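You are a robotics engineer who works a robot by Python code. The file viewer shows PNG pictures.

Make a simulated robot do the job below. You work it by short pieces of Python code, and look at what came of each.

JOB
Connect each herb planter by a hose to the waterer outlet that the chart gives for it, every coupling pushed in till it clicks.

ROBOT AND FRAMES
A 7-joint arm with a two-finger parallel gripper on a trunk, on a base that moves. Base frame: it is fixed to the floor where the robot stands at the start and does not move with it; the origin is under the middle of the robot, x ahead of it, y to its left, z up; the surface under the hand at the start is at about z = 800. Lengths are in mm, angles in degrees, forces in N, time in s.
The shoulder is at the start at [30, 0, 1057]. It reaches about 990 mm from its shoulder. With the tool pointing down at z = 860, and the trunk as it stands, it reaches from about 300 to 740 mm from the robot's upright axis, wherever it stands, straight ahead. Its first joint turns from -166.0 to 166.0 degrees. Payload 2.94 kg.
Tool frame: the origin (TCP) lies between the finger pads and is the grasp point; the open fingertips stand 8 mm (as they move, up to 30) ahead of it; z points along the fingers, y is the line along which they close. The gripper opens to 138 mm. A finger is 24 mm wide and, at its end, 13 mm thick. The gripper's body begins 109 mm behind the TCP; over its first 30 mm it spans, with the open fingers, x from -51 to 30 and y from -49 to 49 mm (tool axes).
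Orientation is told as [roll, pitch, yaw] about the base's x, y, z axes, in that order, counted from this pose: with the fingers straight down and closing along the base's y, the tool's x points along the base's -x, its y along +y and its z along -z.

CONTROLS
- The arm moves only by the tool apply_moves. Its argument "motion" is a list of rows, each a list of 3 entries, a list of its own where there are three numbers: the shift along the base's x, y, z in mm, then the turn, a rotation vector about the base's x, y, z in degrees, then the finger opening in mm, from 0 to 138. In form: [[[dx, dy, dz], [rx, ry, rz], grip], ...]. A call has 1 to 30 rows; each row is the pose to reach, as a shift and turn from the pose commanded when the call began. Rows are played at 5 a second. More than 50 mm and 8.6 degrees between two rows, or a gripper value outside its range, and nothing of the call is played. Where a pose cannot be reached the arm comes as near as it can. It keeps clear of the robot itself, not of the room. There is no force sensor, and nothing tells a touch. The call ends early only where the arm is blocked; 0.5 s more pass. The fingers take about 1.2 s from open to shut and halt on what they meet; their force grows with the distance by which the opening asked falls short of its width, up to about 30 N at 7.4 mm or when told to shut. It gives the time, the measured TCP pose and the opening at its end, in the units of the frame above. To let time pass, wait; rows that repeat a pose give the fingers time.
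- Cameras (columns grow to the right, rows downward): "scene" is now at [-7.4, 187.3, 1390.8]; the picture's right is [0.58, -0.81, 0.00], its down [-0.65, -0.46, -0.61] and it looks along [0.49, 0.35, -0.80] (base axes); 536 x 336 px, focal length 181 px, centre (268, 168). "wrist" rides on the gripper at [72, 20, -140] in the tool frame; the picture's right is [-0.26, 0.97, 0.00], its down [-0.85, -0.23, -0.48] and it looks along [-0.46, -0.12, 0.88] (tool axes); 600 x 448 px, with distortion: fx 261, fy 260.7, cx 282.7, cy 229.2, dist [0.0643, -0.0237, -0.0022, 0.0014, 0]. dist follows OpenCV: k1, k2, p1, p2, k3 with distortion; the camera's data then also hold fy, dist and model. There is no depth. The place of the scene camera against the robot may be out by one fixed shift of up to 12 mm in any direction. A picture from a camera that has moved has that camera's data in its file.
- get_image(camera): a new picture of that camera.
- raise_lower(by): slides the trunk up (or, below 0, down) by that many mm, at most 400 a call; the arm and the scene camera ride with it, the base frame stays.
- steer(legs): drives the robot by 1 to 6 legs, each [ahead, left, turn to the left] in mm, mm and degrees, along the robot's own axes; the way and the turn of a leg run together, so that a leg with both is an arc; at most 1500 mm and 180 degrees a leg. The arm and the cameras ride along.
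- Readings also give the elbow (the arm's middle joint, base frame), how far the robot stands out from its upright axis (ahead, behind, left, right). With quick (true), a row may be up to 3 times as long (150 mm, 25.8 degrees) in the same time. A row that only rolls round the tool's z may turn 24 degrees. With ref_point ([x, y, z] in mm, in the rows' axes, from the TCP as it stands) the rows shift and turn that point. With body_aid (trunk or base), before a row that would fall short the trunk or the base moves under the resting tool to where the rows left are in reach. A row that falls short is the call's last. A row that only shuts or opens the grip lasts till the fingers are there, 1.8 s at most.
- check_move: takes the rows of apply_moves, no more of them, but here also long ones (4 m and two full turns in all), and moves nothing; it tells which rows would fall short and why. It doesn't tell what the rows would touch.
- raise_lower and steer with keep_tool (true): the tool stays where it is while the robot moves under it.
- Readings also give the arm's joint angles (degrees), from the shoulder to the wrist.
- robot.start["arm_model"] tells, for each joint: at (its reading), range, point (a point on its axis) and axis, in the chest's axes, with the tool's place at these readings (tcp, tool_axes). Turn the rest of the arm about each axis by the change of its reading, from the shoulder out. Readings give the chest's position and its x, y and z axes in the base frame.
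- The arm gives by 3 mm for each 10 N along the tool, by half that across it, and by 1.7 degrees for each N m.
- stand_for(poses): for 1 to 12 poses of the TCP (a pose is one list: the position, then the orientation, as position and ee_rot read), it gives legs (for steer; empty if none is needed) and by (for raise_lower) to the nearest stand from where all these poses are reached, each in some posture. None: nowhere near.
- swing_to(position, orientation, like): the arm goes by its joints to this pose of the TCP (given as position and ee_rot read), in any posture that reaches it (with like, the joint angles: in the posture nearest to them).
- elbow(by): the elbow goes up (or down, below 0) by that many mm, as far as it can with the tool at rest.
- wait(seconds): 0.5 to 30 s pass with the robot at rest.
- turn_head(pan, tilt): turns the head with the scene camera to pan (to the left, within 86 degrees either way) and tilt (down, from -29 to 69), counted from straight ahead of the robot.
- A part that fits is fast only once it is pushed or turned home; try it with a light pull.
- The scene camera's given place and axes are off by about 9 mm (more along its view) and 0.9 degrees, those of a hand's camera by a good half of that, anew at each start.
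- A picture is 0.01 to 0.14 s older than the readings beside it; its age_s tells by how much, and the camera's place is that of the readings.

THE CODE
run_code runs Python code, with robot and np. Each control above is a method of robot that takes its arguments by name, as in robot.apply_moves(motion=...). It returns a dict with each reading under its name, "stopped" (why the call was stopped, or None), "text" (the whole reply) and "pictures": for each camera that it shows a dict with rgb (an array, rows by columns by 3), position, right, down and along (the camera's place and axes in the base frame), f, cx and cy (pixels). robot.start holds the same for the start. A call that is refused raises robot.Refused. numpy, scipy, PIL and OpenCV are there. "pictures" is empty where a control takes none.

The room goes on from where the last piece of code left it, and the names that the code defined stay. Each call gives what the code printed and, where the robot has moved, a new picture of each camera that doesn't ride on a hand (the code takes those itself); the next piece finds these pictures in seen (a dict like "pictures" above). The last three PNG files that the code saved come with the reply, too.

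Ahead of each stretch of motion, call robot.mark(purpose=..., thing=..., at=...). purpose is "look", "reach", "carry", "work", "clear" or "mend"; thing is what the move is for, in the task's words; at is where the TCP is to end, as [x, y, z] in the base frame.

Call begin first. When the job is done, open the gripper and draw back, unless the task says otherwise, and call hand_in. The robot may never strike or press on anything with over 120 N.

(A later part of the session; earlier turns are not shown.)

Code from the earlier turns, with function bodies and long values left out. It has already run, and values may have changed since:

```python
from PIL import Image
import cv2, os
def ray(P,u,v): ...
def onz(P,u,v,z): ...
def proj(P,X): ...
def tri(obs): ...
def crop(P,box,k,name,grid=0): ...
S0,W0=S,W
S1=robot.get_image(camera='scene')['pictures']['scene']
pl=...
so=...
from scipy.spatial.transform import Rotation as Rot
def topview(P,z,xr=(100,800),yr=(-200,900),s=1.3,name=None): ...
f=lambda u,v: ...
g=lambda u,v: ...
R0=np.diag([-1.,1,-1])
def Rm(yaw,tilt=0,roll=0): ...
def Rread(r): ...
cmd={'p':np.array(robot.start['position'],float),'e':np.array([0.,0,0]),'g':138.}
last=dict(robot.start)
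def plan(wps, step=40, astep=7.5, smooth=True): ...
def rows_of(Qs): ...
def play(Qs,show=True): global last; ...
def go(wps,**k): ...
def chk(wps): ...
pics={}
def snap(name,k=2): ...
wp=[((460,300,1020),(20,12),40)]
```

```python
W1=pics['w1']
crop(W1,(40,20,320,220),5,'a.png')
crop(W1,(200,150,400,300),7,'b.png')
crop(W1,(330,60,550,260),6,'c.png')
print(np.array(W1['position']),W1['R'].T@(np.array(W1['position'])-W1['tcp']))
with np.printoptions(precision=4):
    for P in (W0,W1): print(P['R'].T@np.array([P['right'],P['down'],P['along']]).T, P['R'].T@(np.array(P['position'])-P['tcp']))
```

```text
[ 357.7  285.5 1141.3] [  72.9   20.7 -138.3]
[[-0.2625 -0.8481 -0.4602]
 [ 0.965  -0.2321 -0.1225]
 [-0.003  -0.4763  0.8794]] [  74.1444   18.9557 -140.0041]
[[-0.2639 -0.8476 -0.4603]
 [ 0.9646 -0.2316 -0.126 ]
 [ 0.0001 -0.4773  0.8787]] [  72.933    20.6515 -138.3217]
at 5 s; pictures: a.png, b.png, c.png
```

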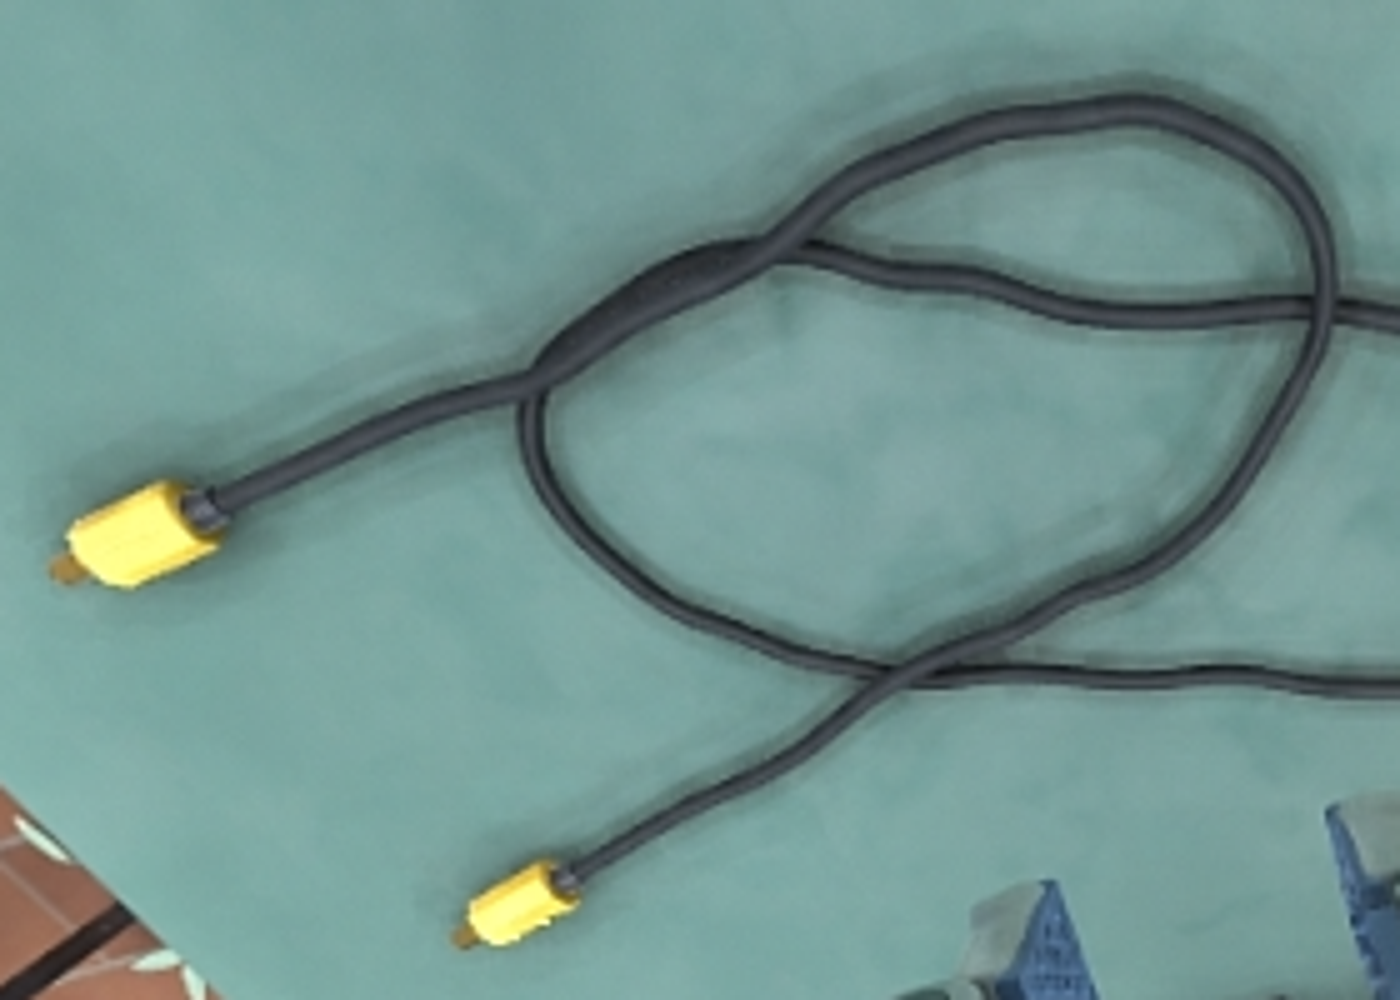

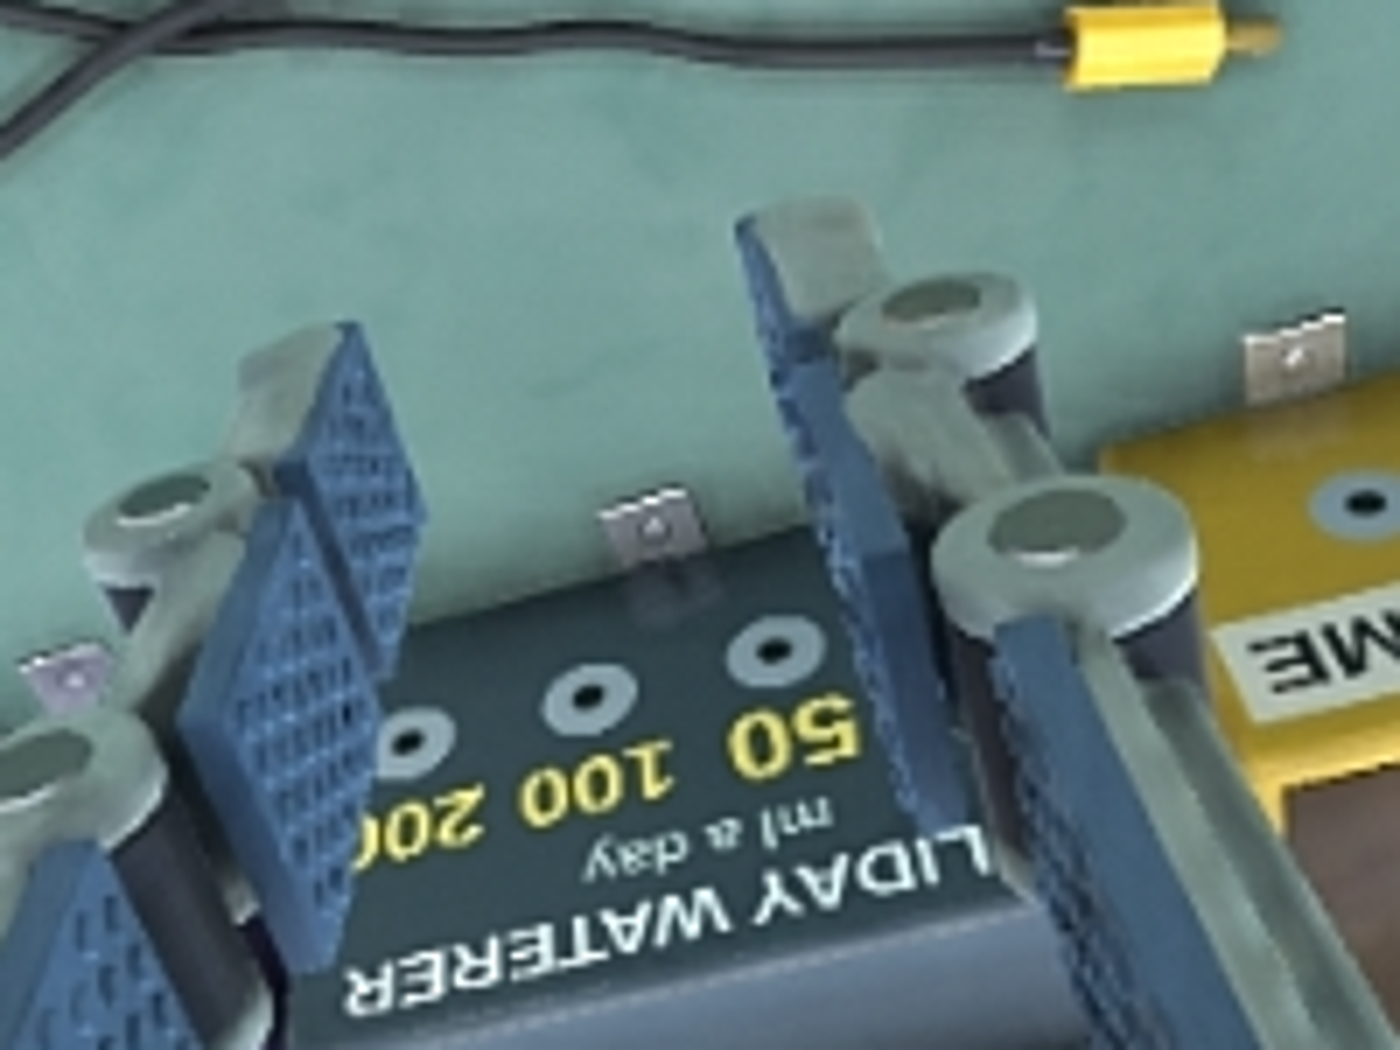

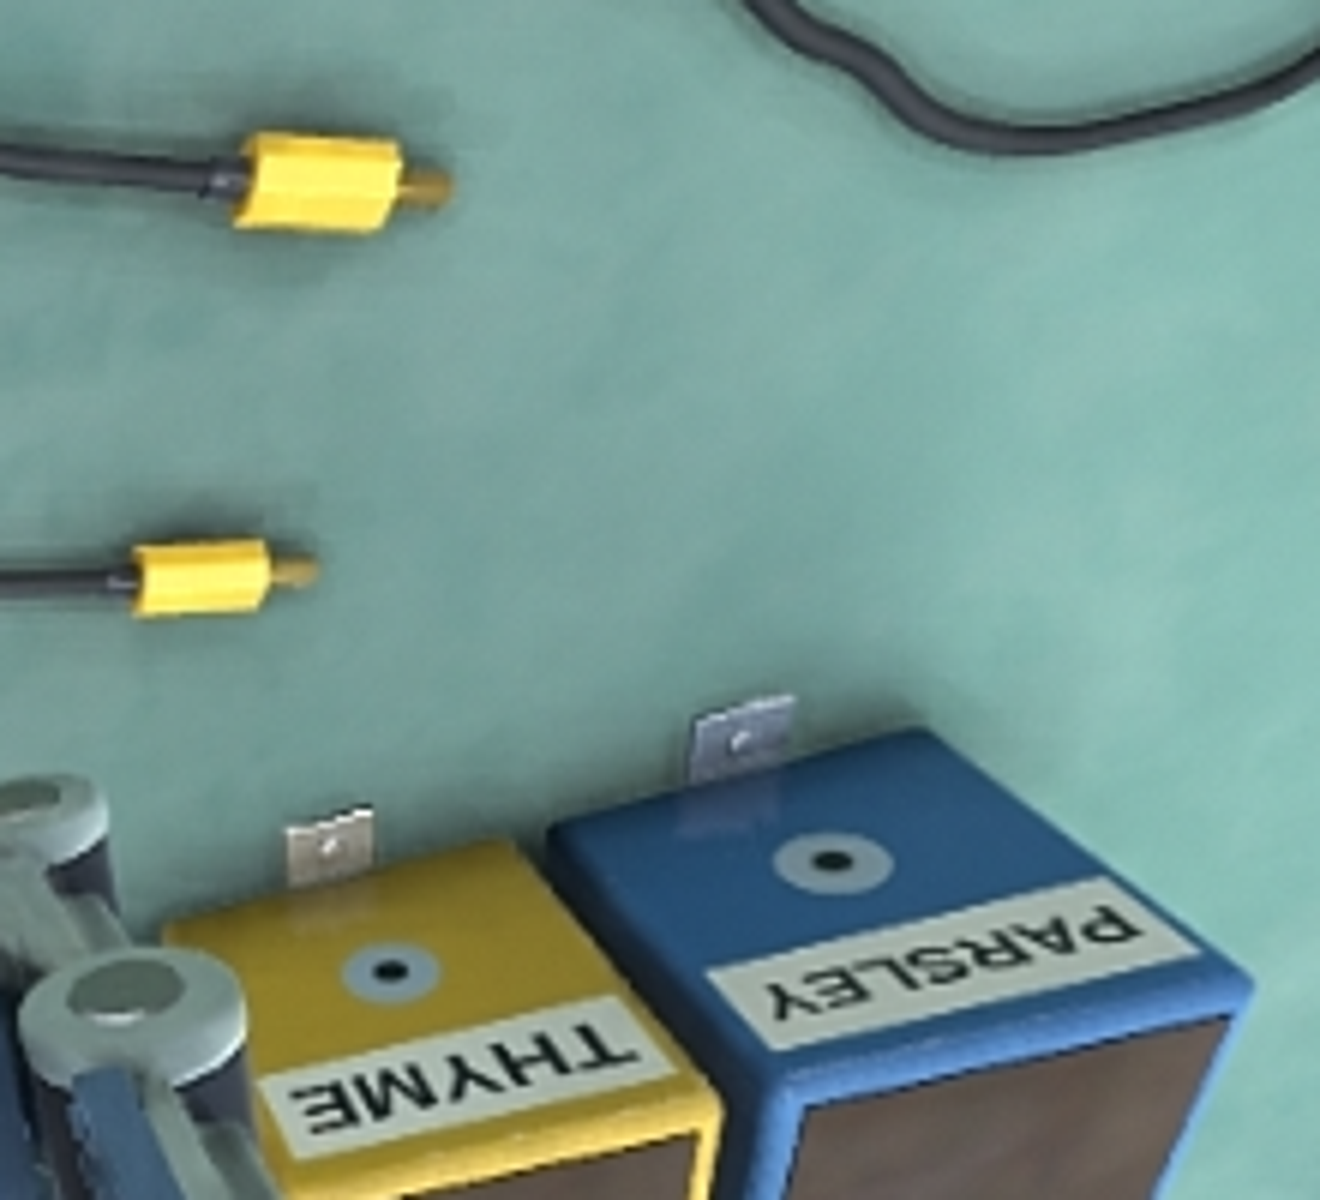

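```python
def dot(P,u,v,r=3.0):
    # sub-pixel centre of the dark hole inside the grey ring
    g=P['rgb'].astype(float).mean(2)
    for it in range(6):
        k=8;n=int(r*k*2)|1
        xs=u+(np.arange(n)-n//2)/k;ys=v+(np.arange(n)-n//2)/k
        X,Y=np.meshgrid(xs,ys)
        p=cv2.remap(g.astype('f4'),X.astype('f4'),Y.astype('f4'),cv2.INTER_CUBIC)
        lo=p[np.hypot(X-u,Y-v)<r*.6].min();hi=np.percentile(p,85)
        m=(p<lo+.55*(hi-lo)).astype('u1');nl,lab=cv2.connectedComponents(m)
        pm=np.where(np.hypot(X-u,Y-v)<r*.6,p,1e9);i=np.unravel_index(pm.argmin(),p.shape)
        w=(lab==lab[i])*(lo+.55*(hi-lo)-p)
        u,v=(w*X).sum()/w.sum(),(w*Y).sum()/w.sum()
    return float(u),float(v)
OBS={}
def add(pn,name,u,v,r=None):
    if r: u,v=dot(pics[pn],u,v,r)
    OBS.setdefault(name,{})[pn]=(u,v); return u,v
def cp(box,k): return lambda x,y:(box[0]+(x+.5)/k-.5,box[1]+(y+.5)/k-.5)
c=cp((200,110),7)
for n,xy in {'25':(1204,772),'50':(1097,835),'100':(993,895),'200':(895,954),'chives':(714,1061),'sage':(518,1178)}.items(): print(n,c(*xy),add('w0',n,*c(*xy),r=1.8))
for n,xy in {'E2tip':(392,887),'E1tip':(158,695),'C1tip':(1238,182),'C2tip':(1262,405),'scW':(1008,790),'scC':(692,985),'scS':(503,1102)}.items(): add('w0',n,*c(*xy))
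c=cp((200,150),7)
for n,xy in {'50':(775,650),'100':(589,698),'200':(407,743)}.items(): print(n,c(*xy),add('w1',n,*c(*xy),r=3.5))
for n,xy in {'scW':(653,527),'scC':(73,680)}.items(): add('w1',n,*c(*xy))
c=cp((330,60),6)
for n,xy in {'thyme':(391,972),'parsley':(832,862)}.items(): print(n,c(*xy),add('w1',n,*c(*xy),r=4))
for n,xy in {'C1tip':(455,187),'C2tip':(320,571)}.items(): add('w1',n,*c(*xy))
print(add('w1','sage',154.5,282,r=3)); add('w1','scS',158.5,259.5)
c=cp((40,20),5)
for n,xy in {'E1tip':(52,573),'E2tip':(454,942)}.items(): add('w1',n,*c(*xy))
for n,o in OBS.items():
    if len(o)>1: print(n,*tri([(pics[p],*uv) for p,uv in o.items()]))
```

```text
25 (371.57142857142856, 219.85714285714286) (371.5047827383017, 219.66916594795916)
50 (356.2857142857143, 228.85714285714286) (356.2965466182948, 228.699725483632)
100 (341.42857142857144, 237.42857142857144) (341.6267546288506, 237.34370214460623)
200 (327.42857142857144, 245.85714285714286) (327.62015835814265, 245.65052886033035)
chives (301.57142857142856, 261.1428571428571) (301.59681667570925, 261.13026028320775)
sage (273.57142857142856, 277.8571428571429) (273.29347378480134, 278.1268420567286)
50 (310.2857142857143, 242.42857142857144) (310.11974211910365, 242.5037581444563)
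100 (283.7142857142857, 249.28571428571428) (283.5733759897538, 249.05841932439066)
200 (257.7142857142857, 255.71428571428572) (257.7932654235505, 255.60768700124154)
thyme (394.75, 221.58333333333334) (394.67929559973174, 221.43613215764026)
parsley (468.25, 203.25) (468.31178266262015, 203.05962954752394)
(154.39005437632872, 281.6514138188939)
50 [624.7 366.3 851.6] [0.17, 0.17]
100 [641.3 326.4 850.5] [0.8, 0.8]
200 [658.4 286.4 849. ] [1.23, 1.23]
sage [735.  111.1 840.4] [2.22, 2.22]
E2tip [603.5  95.6 806.9] [2.76, 2.76]
E1tip [501.1  32.4 801.8] [2.81, 2.81]
C1tip [418.5 448.6 812.7] [2.02, 2.02]
C2tip [492.5 447.5 818.6] [1.57, 1.57]
scW [612.9 340.6 824.6] [0.12, 0.12]
scC [679.1 203.3 809. ] [2.36, 2.36]
scS [724.7 107.  797.8] [2.51, 2.51]
at 5 s; pictures: none, as the robot has not moved
```

```python
robot.mark(purpose='reach',thing='hose coupling for the 100 ml outlet',at=[585,115,835])
go([((530,200,965),(-15,12),40)])
snap('w2')
go([((570,135,900),(-58,12),40)])
snap('w3');
```

```text
t 6.5 pos [528.9, 198.8, 964.6] err [-1.1 -1.2 -0.4] rot [0.1, -12.0, -15.1] open 39.5 J [-35.0, 23.5, -11.9, 96.7, -3.6, 51.0, 41.6] chest [-0.3, 0.6, 1056.7]
t 8.2 pos [568.1, 134.7, 899.7] err [-1.9 -0.3 -0.3] rot [0.2, -12.0, -57.9] open 39.5 J [-36.4, 36.5, -23.8, 89.8, 3.0, 52.8, 73.4] chest [-0.5, 0.6, 1057.2]
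at 8 s; pictures: scene, w2.png, w3.png
```

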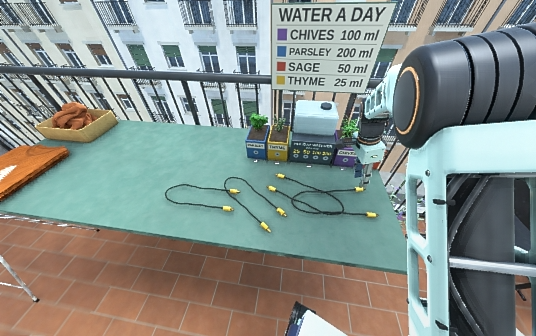

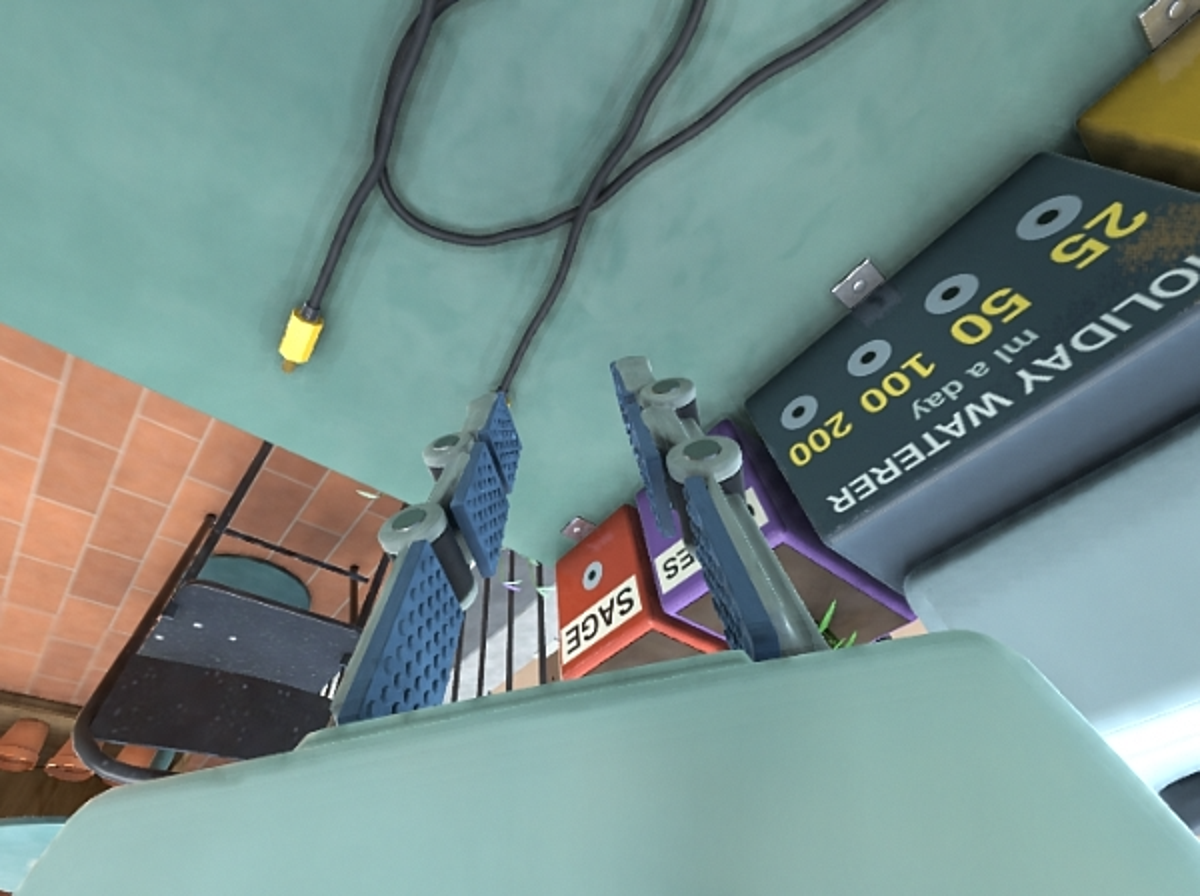

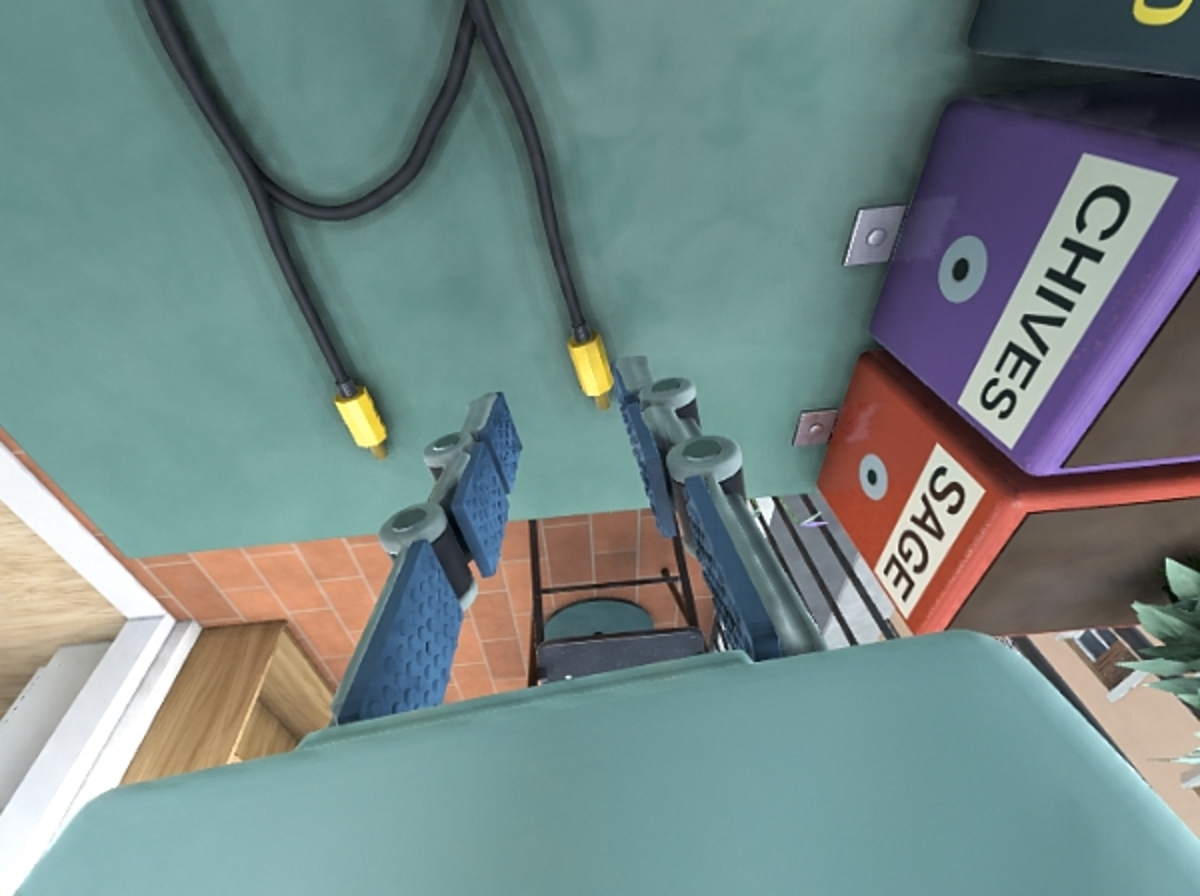

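```python
W2,W3=pics['w2'],pics['w3']
crop(W3,(150,150,330,260),8,'a.png')
crop(W3,(380,80,520,260),7,'b.png')
crop(W2,(120,120,460,280),4,'c.png')
```

```text
at 8 s; pictures: a.png, b.png, c.png
```

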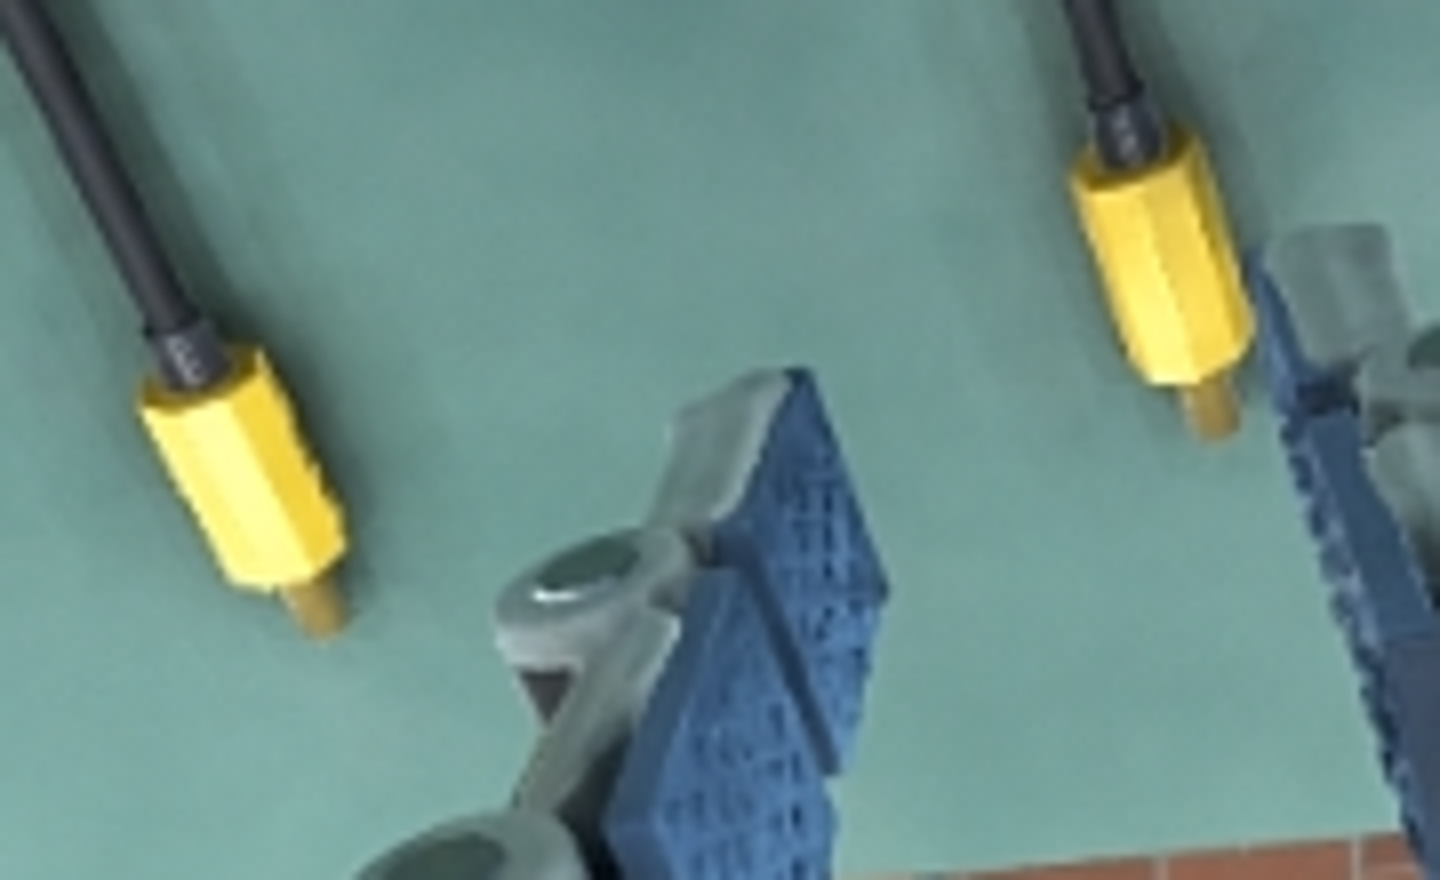

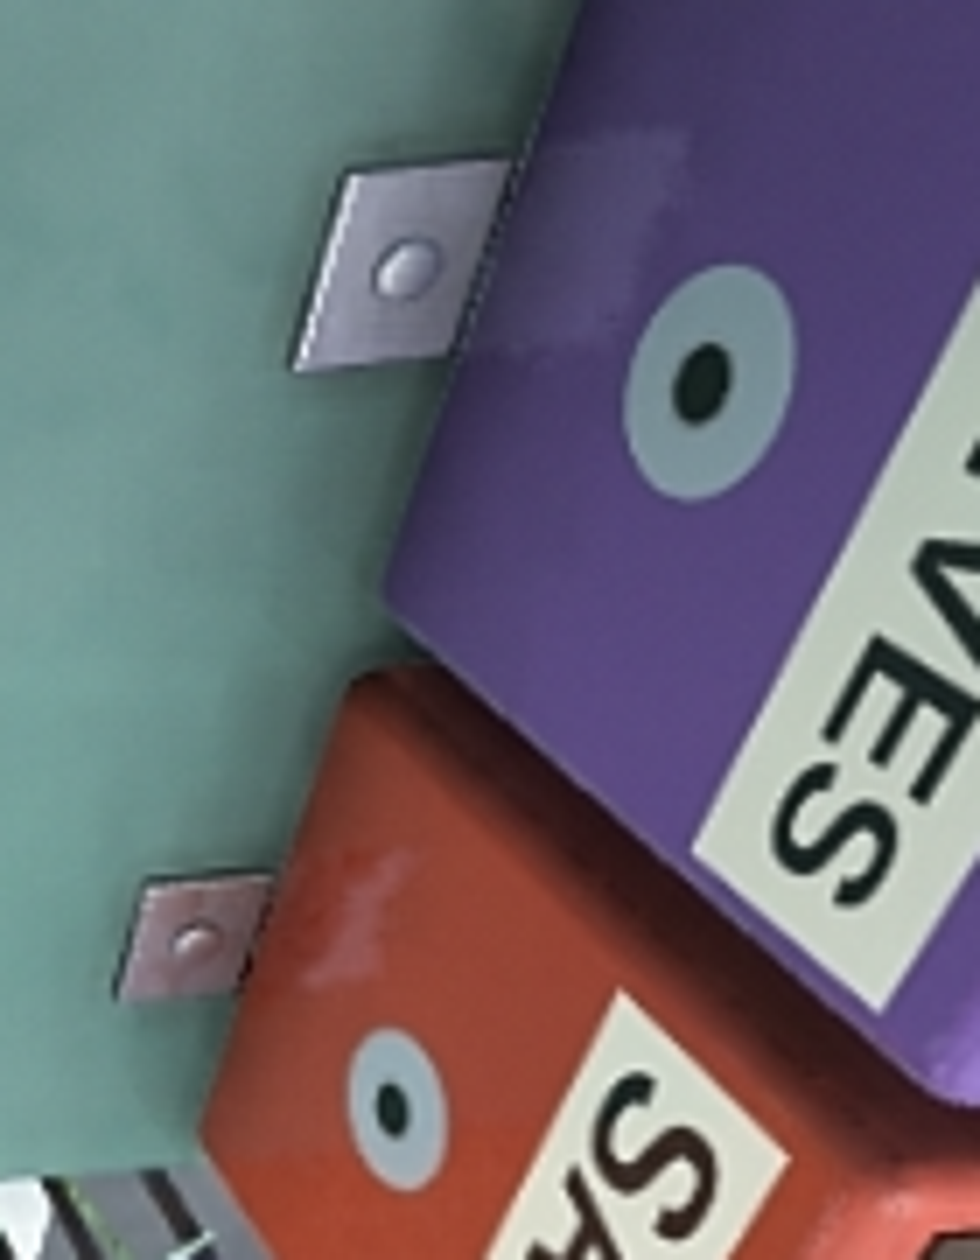

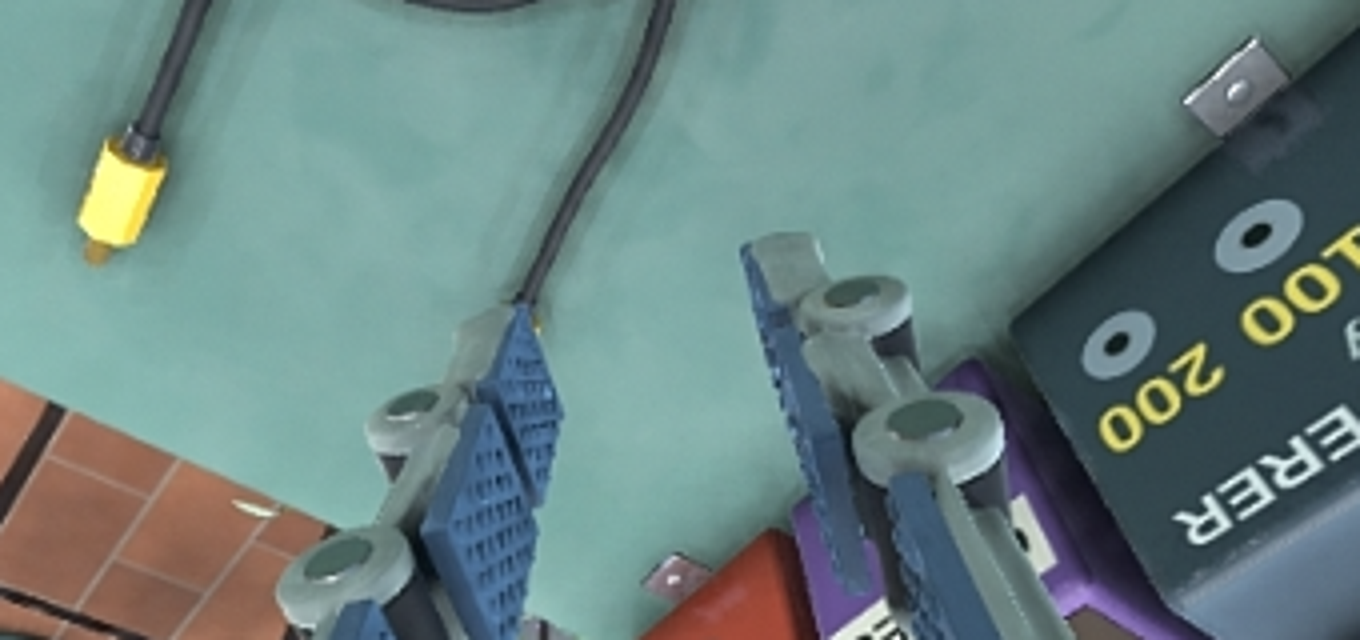

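```python
from scipy.optimize import least_squares
with np.printoptions(precision=3):
    for n,P in pics.items():
        Rc=np.array([P['right'],P['down'],P['along']]).T
        print(n,Rot.from_matrix(P['R'].T@Rc).as_euler('xyz',degrees=True), P['R'].T@(np.array(P['position'])-P['tcp']))
        if 'cmd' in P:
            R=Rm(*P['cmd']['e']);print('   cmd',Rot.from_matrix(R.T@Rc).as_euler('xyz',degrees=True), R.T@(np.array(P['position'])-P['cmd']['p']))
c=cp((380,80),7)
print(add('w3','chives',*c(703,384),r=8),add('w3','sage',*c(393,1110),r=6))
add('w3','scC',*c(408,269));add('w3','scS',*c(196,940))
c=cp((150,150),8)
add('w3','E1tip',*c(322,622));add('w3','E2tip',*c(1216,425))
c=cp((120,120),4)
add('w2','E1tip',*c(95,258));add('w2','scW',*c(1239,91));add('w2','scS',*c(675,578))
print(add('w2','100',*c(1257,236),r=6),add('w2','200',*c(1117,345),r=5),add('w2','50',475,146.5,r=6),add('w2','25',523,108.5,r=7),add('w2','sage',295.5,287.5,r=3))
add('w0','corner',155.2,170.8);add('w3','corner',64,279)
SOCK=['parsley','thyme','25','50','100','200','chives','sage']
Rn=np.array([[-0.2632,0.9648,0],[-0.8478,-0.2313,-0.4770],[-0.4602,-0.1256,0.8789]]).T; U,_,V=np.linalg.svd(Rn);Rn=U@V
tn=np.array([72.9,20.,-139.6])
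def camR(P): return np.array([P['right'],P['down'],P['along']]).T
def mk(P,Rc,t):
    Q=dict(P);Q.update(position=t,right=Rc[:,0],down=Rc[:,1],along=Rc[:,2]);return Q
def BA(verbose=True):
    global HE,PT,CAM,LINE
    vn=sorted({p for o in OBS.values() for p in o}); pn=[n for n,o in OBS.items() if len(o)>1 and n not in SOCK]
    X0=[tri([(pics[p],*uv) for p,uv in OBS[n].items()])[0] for n in pn]
    x0=np.r_[np.zeros(6),np.zeros(6*len(vn)),22,718,850,[333,242,148,105,62,19,-65,-157],np.zeros(8),np.ravel(X0)]
    def un(x):
        dR=Rot.from_rotvec(x[:3],degrees=True).as_matrix();dt=x[3:6];C={}
        for i,p in enumerate(vn):
            P=pics[p];e=x[6+6*i:12+6*i]
            Rt=camR(P)@Rn.T;tt=np.array(P['position'])-Rt@tn
            Rt=Rot.from_rotvec(e[:3],degrees=True).as_matrix()@Rt;tt=tt+e[3:]
            C[p]=mk(P,Rt@dR@Rn,tt+Rt@(tn+dt));C[p]['tcpf']=tt;C[p]['Rf']=Rt
        k=6+6*len(vn);yaw,a,z=x[k:k+3];n=np.array([np.cos(np.radians(yaw)),np.sin(np.radians(yaw)),0]);t=np.array([-n[1],n[0],0])
        X={s:(a+x[k+11+j])*n+x[k+3+j]*t+[0,0,z] for j,s in enumerate(SOCK)}
        X.update({s:x[k+19+3*j:k+22+3*j] for j,s in enumerate(pn)})
        return dR,dt,C,X,x[k:k+19]
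    def res(x):
        dR,dt,C,X,L=un(x);r=[x[:3]/0.5,x[3:6]/3.5,L[11:]/0.5]
        for i,p in enumerate(vn):
            e=x[6+6*i:12+6*i];r+=[e[:3]/0.15,e[3:]/0.7]
            r+=[(C[p]['tcpf']-pics[p]['tcp'])/1.0,Rot.from_matrix(C[p]['Rf']@pics[p]['R'].T).as_rotvec(degrees=True)/0.2]
        for s,Xs in X.items():
            for p,uv in OBS.get(s,{}).items(): r.append((proj(C[p],Xs)[0]-uv)/(0.2 if s in SOCK else 1.0 if 'tip' in s else 0.5))
        return np.concatenate(r)
    s=least_squares(res,x0,loss='soft_l1',f_scale=2);dR,dt,CAM,PT,LINE=un(s.x);HE=(dR@Rn,tn+dt)
    sd=np.sqrt(np.diag(np.linalg.inv(s.jac.T@s.jac)))
    if verbose:
        with np.printoptions(precision=2):
            print('cost',s.cost,'HE',s.x[:6],'sd',sd[:6]);print('line',LINE,sd[6+6*len(vn):9+6*len(vn)])
            for i,p in enumerate(vn): print(p,s.x[6+6*i:12+6*i])
            for n,Xs in PT.items(): print(n,Xs,[round(float(np.linalg.norm(proj(CAM[p],Xs)[0]-uv)),2) for p,uv in OBS.get(n,{}).items()])
BA()
```

```text
w0 [-28.44    0.172 105.216] [  74.144   18.956 -140.004]
w1 [-28.51   -0.009 105.296] [  72.933   20.652 -138.322]
   cmd [-28.536  -0.105 105.296] [  73.661   21.363 -139.667]
w2 [-28.407  -0.003 105.228] [  73.22    20.303 -139.845]
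   cmd [-28.386   0.074 105.326] [  74.004   18.791 -139.638]
w3 [-28.427  -0.003 105.176] [  72.492   19.492 -140.374]
   cmd [-28.369   0.21  105.079] [  73.322   17.056 -140.311]
(479.8692316203008, 134.36631178346937) (435.53547048270684, 238.05331252799817)
(433.6686024785133, 178.3111163626481) (398.7628043973792, 205.4815841906267) (474.7484877600323, 146.31613042385047) (523.4178823308104, 108.10545058112206) (295.5462035349079, 287.14770331425905)
cost 11.421258969741123 HE [-0.24 -0.29  0.09  2.37  1.78 -1.62] sd [0.15 0.17 0.3  1.58 1.54 3.37]
line [  21.32  731.13  835.38  351.71  248.65  160.56  115.51   70.49   25.35
  -62.62 -166.36   -0.02    0.09   -0.08    0.05   -0.02   -0.01   -0.08
    0.07] [0.37 1.6  3.85]
w0 [-0.05 -0.07  0.06  0.58  0.24  0.03]
w1 [-0.02  0.05 -0.03 -0.2  -0.36 -0.11]
w2 [-0.01 -0.04  0.    0.24 -0.07  0.23]
w3 [ 0.   -0.01 -0.08  0.02  0.1  -0.18]
parsley [553.21 593.45 835.38] [0.01]
thyme [590.78 497.49 835.38] [0.03]
25 [622.65 415.37 835.38] [0.06, 0.01]
50 [639.15 373.44 835.38] [0.02, 0.07, 0.02]
100 [655.46 331.48 835.38] [0.04, 0.01, 0.02]
200 [671.87 289.43 835.38] [0.04, 0.1, 0.08]
chives [703.79 207.46 835.38] [0.12, 0.04]
sage [741.65 110.87 835.38] [0.18, 0.07, 0.06, 0.02]
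E2tip [609.18  95.08 799.23] [0.16, 0.58, 0.4]
E1tip [502.4   33.52 798.96] [0.33, 0.9, 0.32, 0.61]
C1tip [418.78 452.74 812.6 ] [0.26, 0.12]
C2tip [497.66 456.05 807.79] [0.26, 0.13]
scW [636.43 348.32 795.4 ] [0.82, 0.28, 0.48]
scC [695.48 203.7  792.93] [0.7, 0.39, 0.29]
scS [735.95 105.34 788.89] [0.47, 0.37, 0.42, 0.08]
corner [363.51 -92.26 792.56] [0.69, 0.29]
at 8 s; pictures: none, as the robot has not moved
```

```python
def toolcam(P=None): return mk(P or W3,HE[0],HE[1])
def onplane(P,u,v,n,d):
    o,r=ray(P,u,v);n=np.array(n,float);return o+r*(d-o@n)/(r@n)
T=toolcam()
c=cp((150,150),8)
for nm,xy,y in [('L near',(805,370),-19.75),('L far',(888,595),-19.75),('R near',(1243,262),19.75),('L pad1 top near',(745,537),-19.75),('L pad1 top far',(840,772),-19.75)]:
    print(nm,onplane(T,*c(*xy),[0,1,0],y),onplane(T,*c(*xy),[1,0,0],12 if 'near' in nm else -12))
crop(W0,(140,210,220,300),10,'a.png');crop(W0,(370,155,450,245),10,'b.png');crop(W3,(220,165,360,300),9,'c.png')
```

```text
L near [ 12.1 -19.7  42.2] [ 12.  -19.8  42.4]
L far [-13.1 -19.7  43.3] [-12.  -19.2  41. ]
R near [  651.4    19.8 -1794.6] [12.  22.  40.3]
L pad1 top near [ 13.8 -19.7   3.2] [ 12.  -21.    7.4]
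L pad1 top far [ -9.  -19.7   4.2] [-12.  -21.2   9.4]
at 8 s; pictures: a.png, b.png, c.png
```

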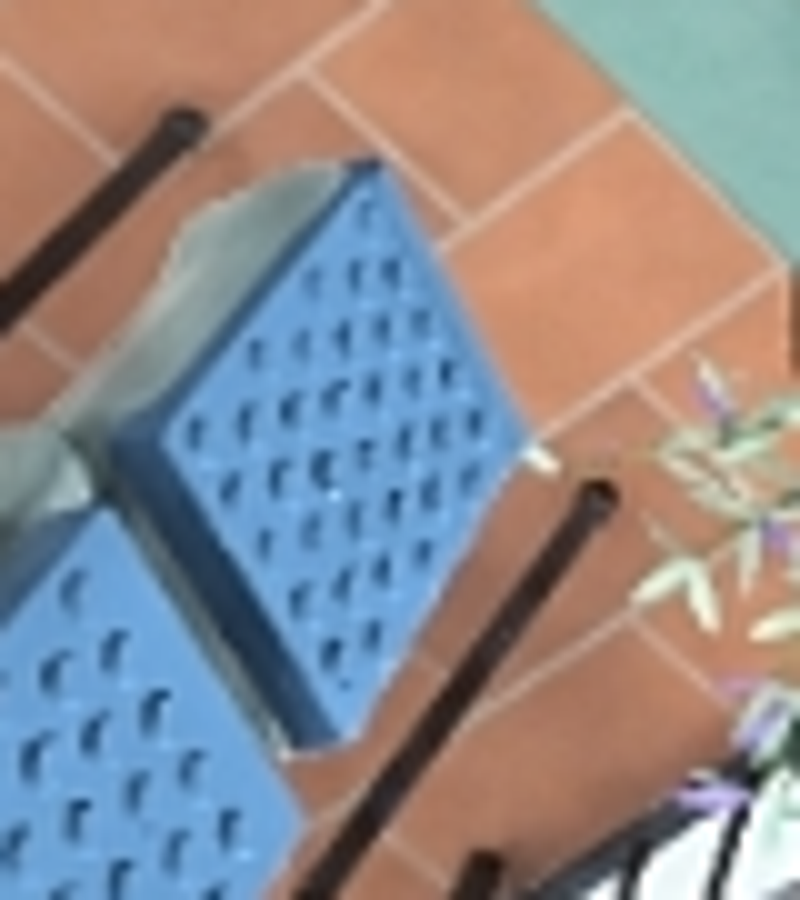

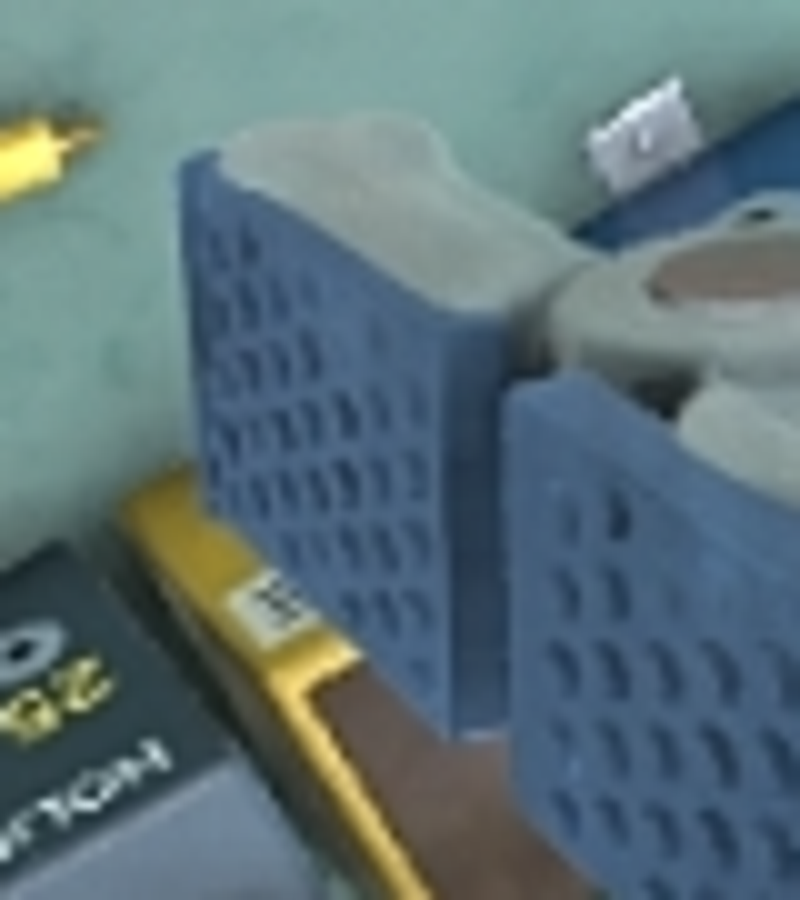

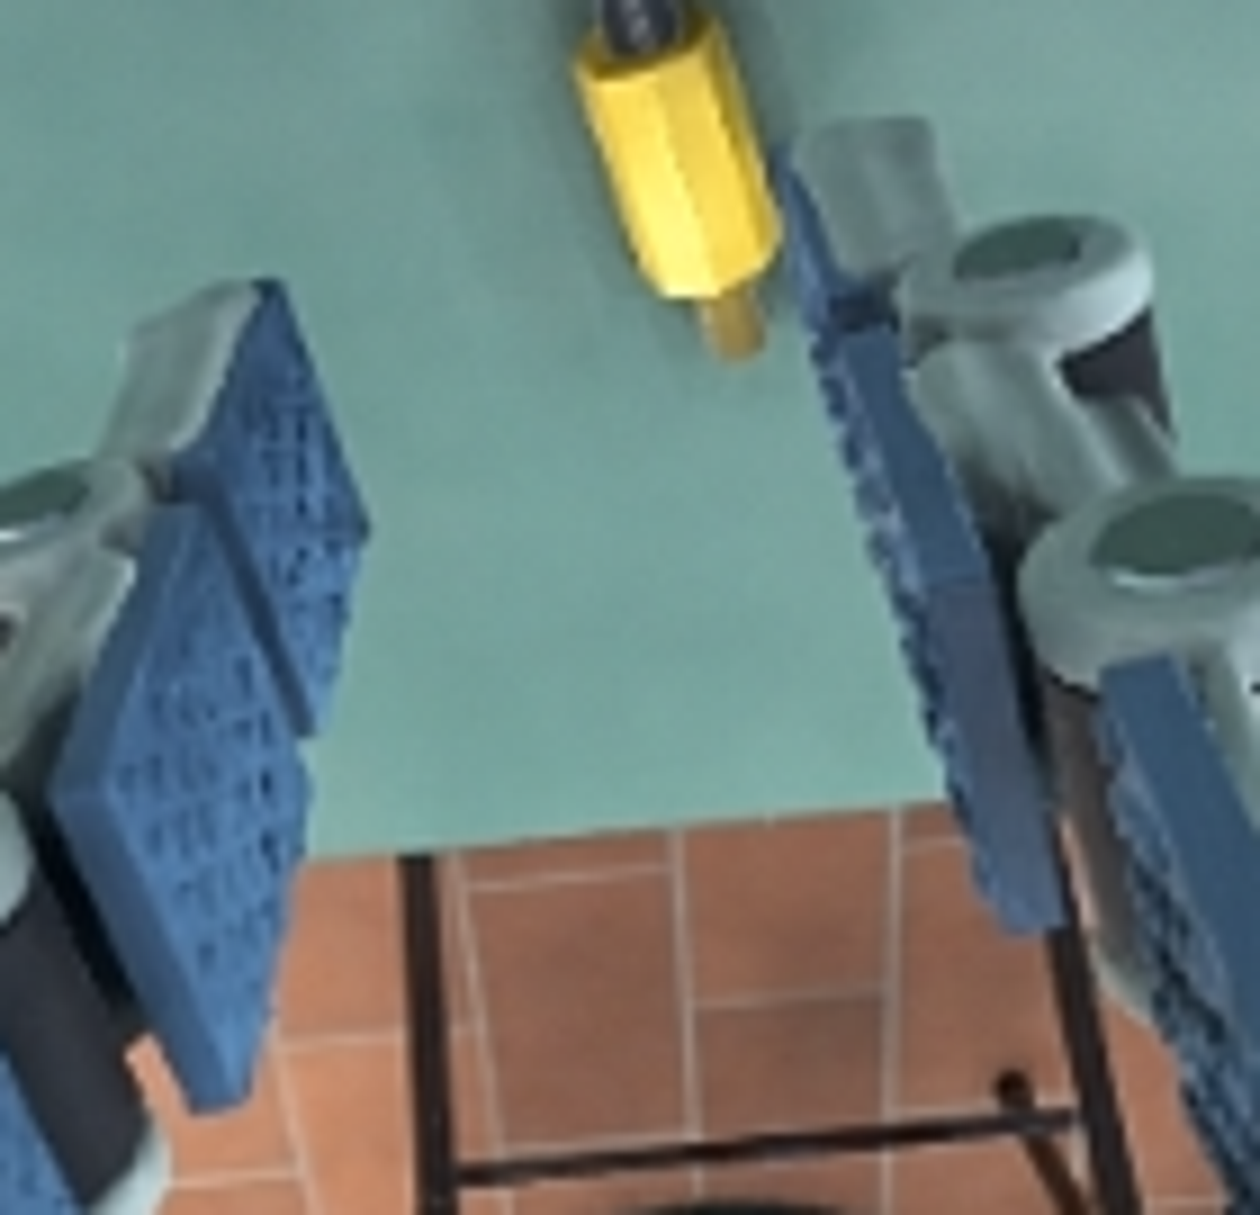

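```python
ca,cb,cc=cp((140,210),10),cp((370,155),10),cp((220,165),9)
FO=[(0,-1,1,0,ca(383,160)),(0,-1,-1,0,ca(530,440)),(0,-1,1,1,ca(160,440)),(0,-1,-1,1,ca(345,742)),
(0,1,1,0,cb(180,165)),(0,1,-1,0,cb(205,515)),(0,1,1,1,cb(440,310)),(0,1,-1,1,cb(450,740)),
(1,-1,1,0,cc(275,282)),(1,-1,-1,0,cc(370,535)),(1,-1,1,1,cc(207,470)),(1,-1,-1,1,cc(315,737)),(1,1,1,0,cc(770,150)),(1,1,1,1,cc(833,300))]
def fres(x,free=False):
    T=mk(W3,Rot.from_rotvec(x[:3],degrees=True).as_matrix()@Rn,tn+x[3:6]);w,L,z1,o1=x[6:10]
    r=[]
    for k,sy,sx,top,uv in FO:
        r.append((proj(T,[sx*w/2,sy*(69 if k==0 else o1/2),(8 if k==0 else z1)-top*L])[0]-uv)/0.5)
    return np.r_[np.concatenate(r),(x[:3]-[-.24,-.29,.09])/[.15,.17,.3]]
s=least_squares(fres,[0,0,0,0,0,0,24,30,30,39.5]);
with np.printoptions(precision=2): print(s.x,s.cost,np.sqrt(np.diag(np.linalg.inv(s.jac.T@s.jac))));print(s.fun)
```

```text
[-0.34  0.16  0.32 -2.41 -0.54 -7.77 23.19 32.97 28.46 41.78] 55.177898546090105 [0.13 0.15 0.1  0.4  0.46 0.41 0.19 0.34 0.43 0.3 ]
[-1.73 -0.34 -0.95 -0.17  0.43 -1.38  2.11  1.24  1.2  -2.8   2.   -3.38
 -1.79  5.24 -0.21  0.36 -1.84  0.41 -2.77 -0.16  1.54 -1.82  1.88  1.48
  2.27 -0.99 -2.29  0.85 -0.69  2.62  0.76]
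at 8 s; pictures: none, as the robot has not moved
```

```python
def BA(verbose=True):
    global HE,PT,CAM,LINE,FING
    vn=sorted({p for o in OBS.values() for p in o}); pn=[n for n,o in OBS.items() if len(o)>1 and n not in SOCK]
    X0=[tri([(pics[p],*uv) for p,uv in OBS[n].items()])[0] for n in pn]
    x0=np.r_[np.zeros(6),np.zeros(6*len(vn)),22,728,840,[351,248,160,115,70,25,-62,-166],np.zeros(8),np.ravel(X0),24,33,29,1,1,0]
    def un(x):
        dR=Rot.from_rotvec(x[:3],degrees=True).as_matrix();dt=x[3:6];C={}
        for i,p in enumerate(vn):
            P=pics[p];e=x[6+6*i:12+6*i]
            Rt=camR(P)@Rn.T;tt=np.array(P['position'])-Rt@tn
            Rt=Rot.from_rotvec(e[:3],degrees=True).as_matrix()@Rt;tt=tt+e[3:]
            C[p]=mk(P,Rt@dR@Rn,tt+Rt@(tn+dt));C[p]['tcpf']=tt;C[p]['Rf']=Rt
        k=6+6*len(vn);yaw,a,z=x[k:k+3];n=np.array([np.cos(np.radians(yaw)),np.sin(np.radians(yaw)),0]);t=np.array([-n[1],n[0],0])
        X={s:(a+x[k+11+j])*n+x[k+3+j]*t+[0,0,z] for j,s in enumerate(SOCK)}
        X.update({s:x[k+19+3*j:k+22+3*j] for j,s in enumerate(pn)})
        return dR,dt,C,X,x[k:k+19]
    def res(x):
        dR,dt,C,X,L=un(x);r=[x[:3]/0.5,x[3:6]/4,L[11:]/0.5]
        for i,p in enumerate(vn):
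            e=x[6+6*i:12+6*i];r+=[e[:3]/0.15,e[3:]/0.7]
            r+=[(C[p]['tcpf']-pics[p]['tcp'])/1.0,Rot.from_matrix(C[p]['Rf']@pics[p]['R'].T).as_rotvec(degrees=True)/0.2]
        for s,Xs in X.items():
            for p,uv in OBS.get(s,{}).items(): r.append((proj(C[p],Xs)[0]-uv)/(0.2 if s in SOCK else 1.0 if 'tip' in s else 0.5))
        T=mk(W3,dR@Rn,tn+dt);w,Lp,z1,g0,g1,x_=x[-6:]
        Xf=[[x_+sx*w/2,sy*((138+g0) if k==0 else 39.7+g1)/2,(8 if k==0 else z1)-top*Lp] for k,sy,sx,top,uv in FO]
        r.append(((proj(T,Xf)-[f[4] for f in FO])/1.0).ravel());r.append([(w-24)/.7,g0/2,g1/2,x_/1.5,(z1-29)/1.5])
        return np.concatenate(r)
    s=least_squares(res,x0,loss='soft_l1',f_scale=2);dR,dt,CAM,PT,LINE=un(s.x);HE=(dR@Rn,tn+dt);FING=s.x[-6:]
    sd=np.sqrt(np.diag(np.linalg.inv(s.jac.T@s.jac)))
    if verbose:
        with np.printoptions(precision=2):
            print('cost',s.cost,'HE',s.x[:6],'sd',sd[:6],'fing',FING);print('line',LINE,sd[6+6*len(vn):9+6*len(vn)])
            if verbose>1:
              for i,p in enumerate(vn): print(p,s.x[6+6*i:12+6*i])
            for n,Xs in PT.items(): print(n,Xs,[round(float(np.linalg.norm(proj(CAM[p],Xs)[0]-uv)),2) for p,uv in OBS.get(n,{}).items()])
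BA(2)
# plug model: octagonal body + round pin, silhouette fit
def yellow(P):
    a=P['rgb'].astype(float);return np.clip((a[...,0]-a[...,2]+5)/(a.sum(2)/3+20)/0.45,0,1)
def frame(yaw,pitch,roll): return Rot.from_euler('xyz',[roll,-pitch,yaw],degrees=True).as_matrix()
def parts(c,F,sh):
    Lb,Wb,Lp,Dp=sh;a=np.radians(22.5+45*np.arange(8));r=Wb/2/np.cos(np.pi/8)
    B=np.array([[x,r*np.cos(t),r*np.sin(t)] for x in(-Lb/2,Lb/2) for t in a])
    a=np.linspace(0,2*np.pi,12,endpoint=False)
    Pn=np.array([[x,q*Dp/2*np.cos(t),q*Dp/2*np.sin(t)] for x,q in((Lb/2,1),(Lb/2+Lp-1.5,1),(Lb/2+Lp,.6)) for t in a])
    return [c+B@F.T,c+Pn@F.T]
def sdist(poly,Q):
    h=cv2.convexHull(poly.astype('f4'),returnPoints=False)[:,0];p=poly[h];e=np.roll(p,-1,0)-p;n=np.stack([e[:,1],-e[:,0]],1);n/=np.linalg.norm(n,axis=1)[:,None]+1e-9
    if ((p.mean(0)-p[0])@n[0])>0:n=-n
    return (Q@n.T-(p*n).sum(1)).max(1)
def drawplug(C,c,F,sh,name=None,k=8,m=12,extra=()):
    ps=[proj(C,X) for X in parts(c,F,sh)];al=np.vstack(ps);b=(int(al[:,0].min()-m),int(al[:,1].min()-m),int(al[:,0].max()+m),int(al[:,1].max()+m))
    im=np.array(Image.fromarray(C['rgb']).crop(b).resize(((b[2]-b[0])*k,(b[3]-b[1])*k),Image.BICUBIC))
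    for p in ps:
        q=((p-b[:2]+.5)*k-.5);cv2.polylines(im,[cv2.convexHull(q.astype('f4')).round().astype(int)],True,(255,0,0),1)
    for X in extra:
        q=((proj(C,X)[0]-b[:2]+.5)*k-.5);cv2.drawMarker(im,tuple(q.round().astype(int).tolist()),(255,0,255),0,14)
    if name: Image.fromarray(im).save(name)
    return im
def side(ims,name):
    H=max(i.shape[0] for i in ims);Image.fromarray(np.hstack([np.pad(i,((0,H-i.shape[0]),(0,6),(0,0))) for i in ims])).save(name)
def fitplug(Cs,c,yaw,sh,z=None,freeshape=False,pitch=0,roll=0):
    x=np.r_[c,yaw,pitch,roll,sh]
    for soft in(3,1.5,.7):
        D=[]
        for C in Cs:
            al=np.vstack([proj(C,X) for X in parts(x[:3],frame(*x[3:6]),x[6:])]);m=int(4+3*soft)
            u,v=np.meshgrid(np.arange(max(0,int(al[:,0].min()-m)),min(C['rgb'].shape[1],int(al[:,0].max()+m))),np.arange(max(0,int(al[:,1].min()-m)),min(C['rgb'].shape[0],int(al[:,1].max()+m))))
            Y=yellow(C);Y=cv2.GaussianBlur(Y,(0,0),soft*.8) if soft>1 else Y
            D.append((C,np.stack([u.ravel(),v.ravel()],1),Y[v.ravel(),u.ravel()]))
        def res(x):
            ps=parts(x[:3],frame(*x[3:6]),x[6:]);r=[]
            for C,Q,Y in D:
                d=np.minimum(*[sdist(proj(C,X),Q) for X in ps]);r.append(1/(1+np.exp(np.clip(d/soft*2,-30,30)))-Y)
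            r.append((x[6:]-sh)*(0.02 if freeshape and soft<2 else 30));r.append([(x[4]-pitch)*.3,(x[5]-roll)*.05,0 if z is None else (x[2]-z)*10])
            return np.concatenate(r)
        x=least_squares(res,x,diff_step=None,x_scale=1).x
    return x
for nm,c0,y0,vs in[('E2',[594,118,805],-58,['w0','w1','w3']),('E1',[491,58,805],-68,['w0','w1','w2','w3'])]:
    x=fitplug([CAM[v] for v in vs],c0,y0,[28,18,14,7],freeshape=True);print(nm,x)
    side([drawplug(CAM[v],x[:3],frame(*x[3:6]),x[6:]) for v in vs],nm+'.png')
```

```text
cost 26.697570121410102 HE [-0.32 -0.06  0.28 -0.67 -0.39 -8.13] sd [0.13 0.14 0.17 1.05 0.53 1.65] fing [23.37 33.06 28.67  0.59  2.11  0.79]
line [  20.99  729.5   842.47  352.88  249.98  162.35  117.33   72.42   27.46
  -59.92 -163.03   -0.03    0.08   -0.06    0.06   -0.01   -0.01   -0.09
    0.07] [0.21 1.28 2.19]
w0 [-0.01 -0.08  0.04  0.64  0.29 -0.01]
w1 [-0.02  0.04 -0.07 -0.31 -0.43 -0.02]
w2 [-0.03 -0.04  0.02  0.17 -0.02  0.17]
w3 [-0.01 -0.   -0.05  0.14  0.06 -0.15]
parsley [554.67 590.75 842.47] [0.01]
thyme [591.64 494.71 842.47] [0.03]
25 [622.89 412.85 842.47] [0.09, 0.02]
50 [639.13 370.86 842.47] [0.03, 0.08, 0.03]
100 [655.15 328.91 842.47] [0.01, 0.01, 0.01]
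200 [671.25 286.93 842.47] [0.07, 0.11, 0.1]
chives [702.47 205.32 842.47] [0.15, 0.05]
sage [739.55 109.11 842.47] [0.2, 0.13, 0.08, 0.01]
E2tip [607.29  94.25 807.37] [0.13, 0.65, 0.49]
E1tip [501.24  33.19 806.96] [0.27, 1.07, 0.61, 0.6]
C1tip [420.04 451.19 819.54] [0.19, 0.09]
C2tip [498.75 454.08 814.7 ] [0.19, 0.1]
scW [636.01 345.8  802.83] [0.83, 0.27, 0.47]
scC [693.53 201.85 800.91] [0.7, 0.46, 0.32]
scS [734.17 103.54 795.77] [0.49, 0.36, 0.41, 0.08]
corner [362.3  -92.48 799.04] [0.53, 0.23]
E2 [593.5 115.3 806.6 -55.9   1.1   5.   24.5  16.4  12.8   6.5]
E1 [491.   56.3 806.8 -64.7   0.2   2.9  23.8  16.6  13.5   6.4]
at 8 s; pictures: E2.png, E1.png
```

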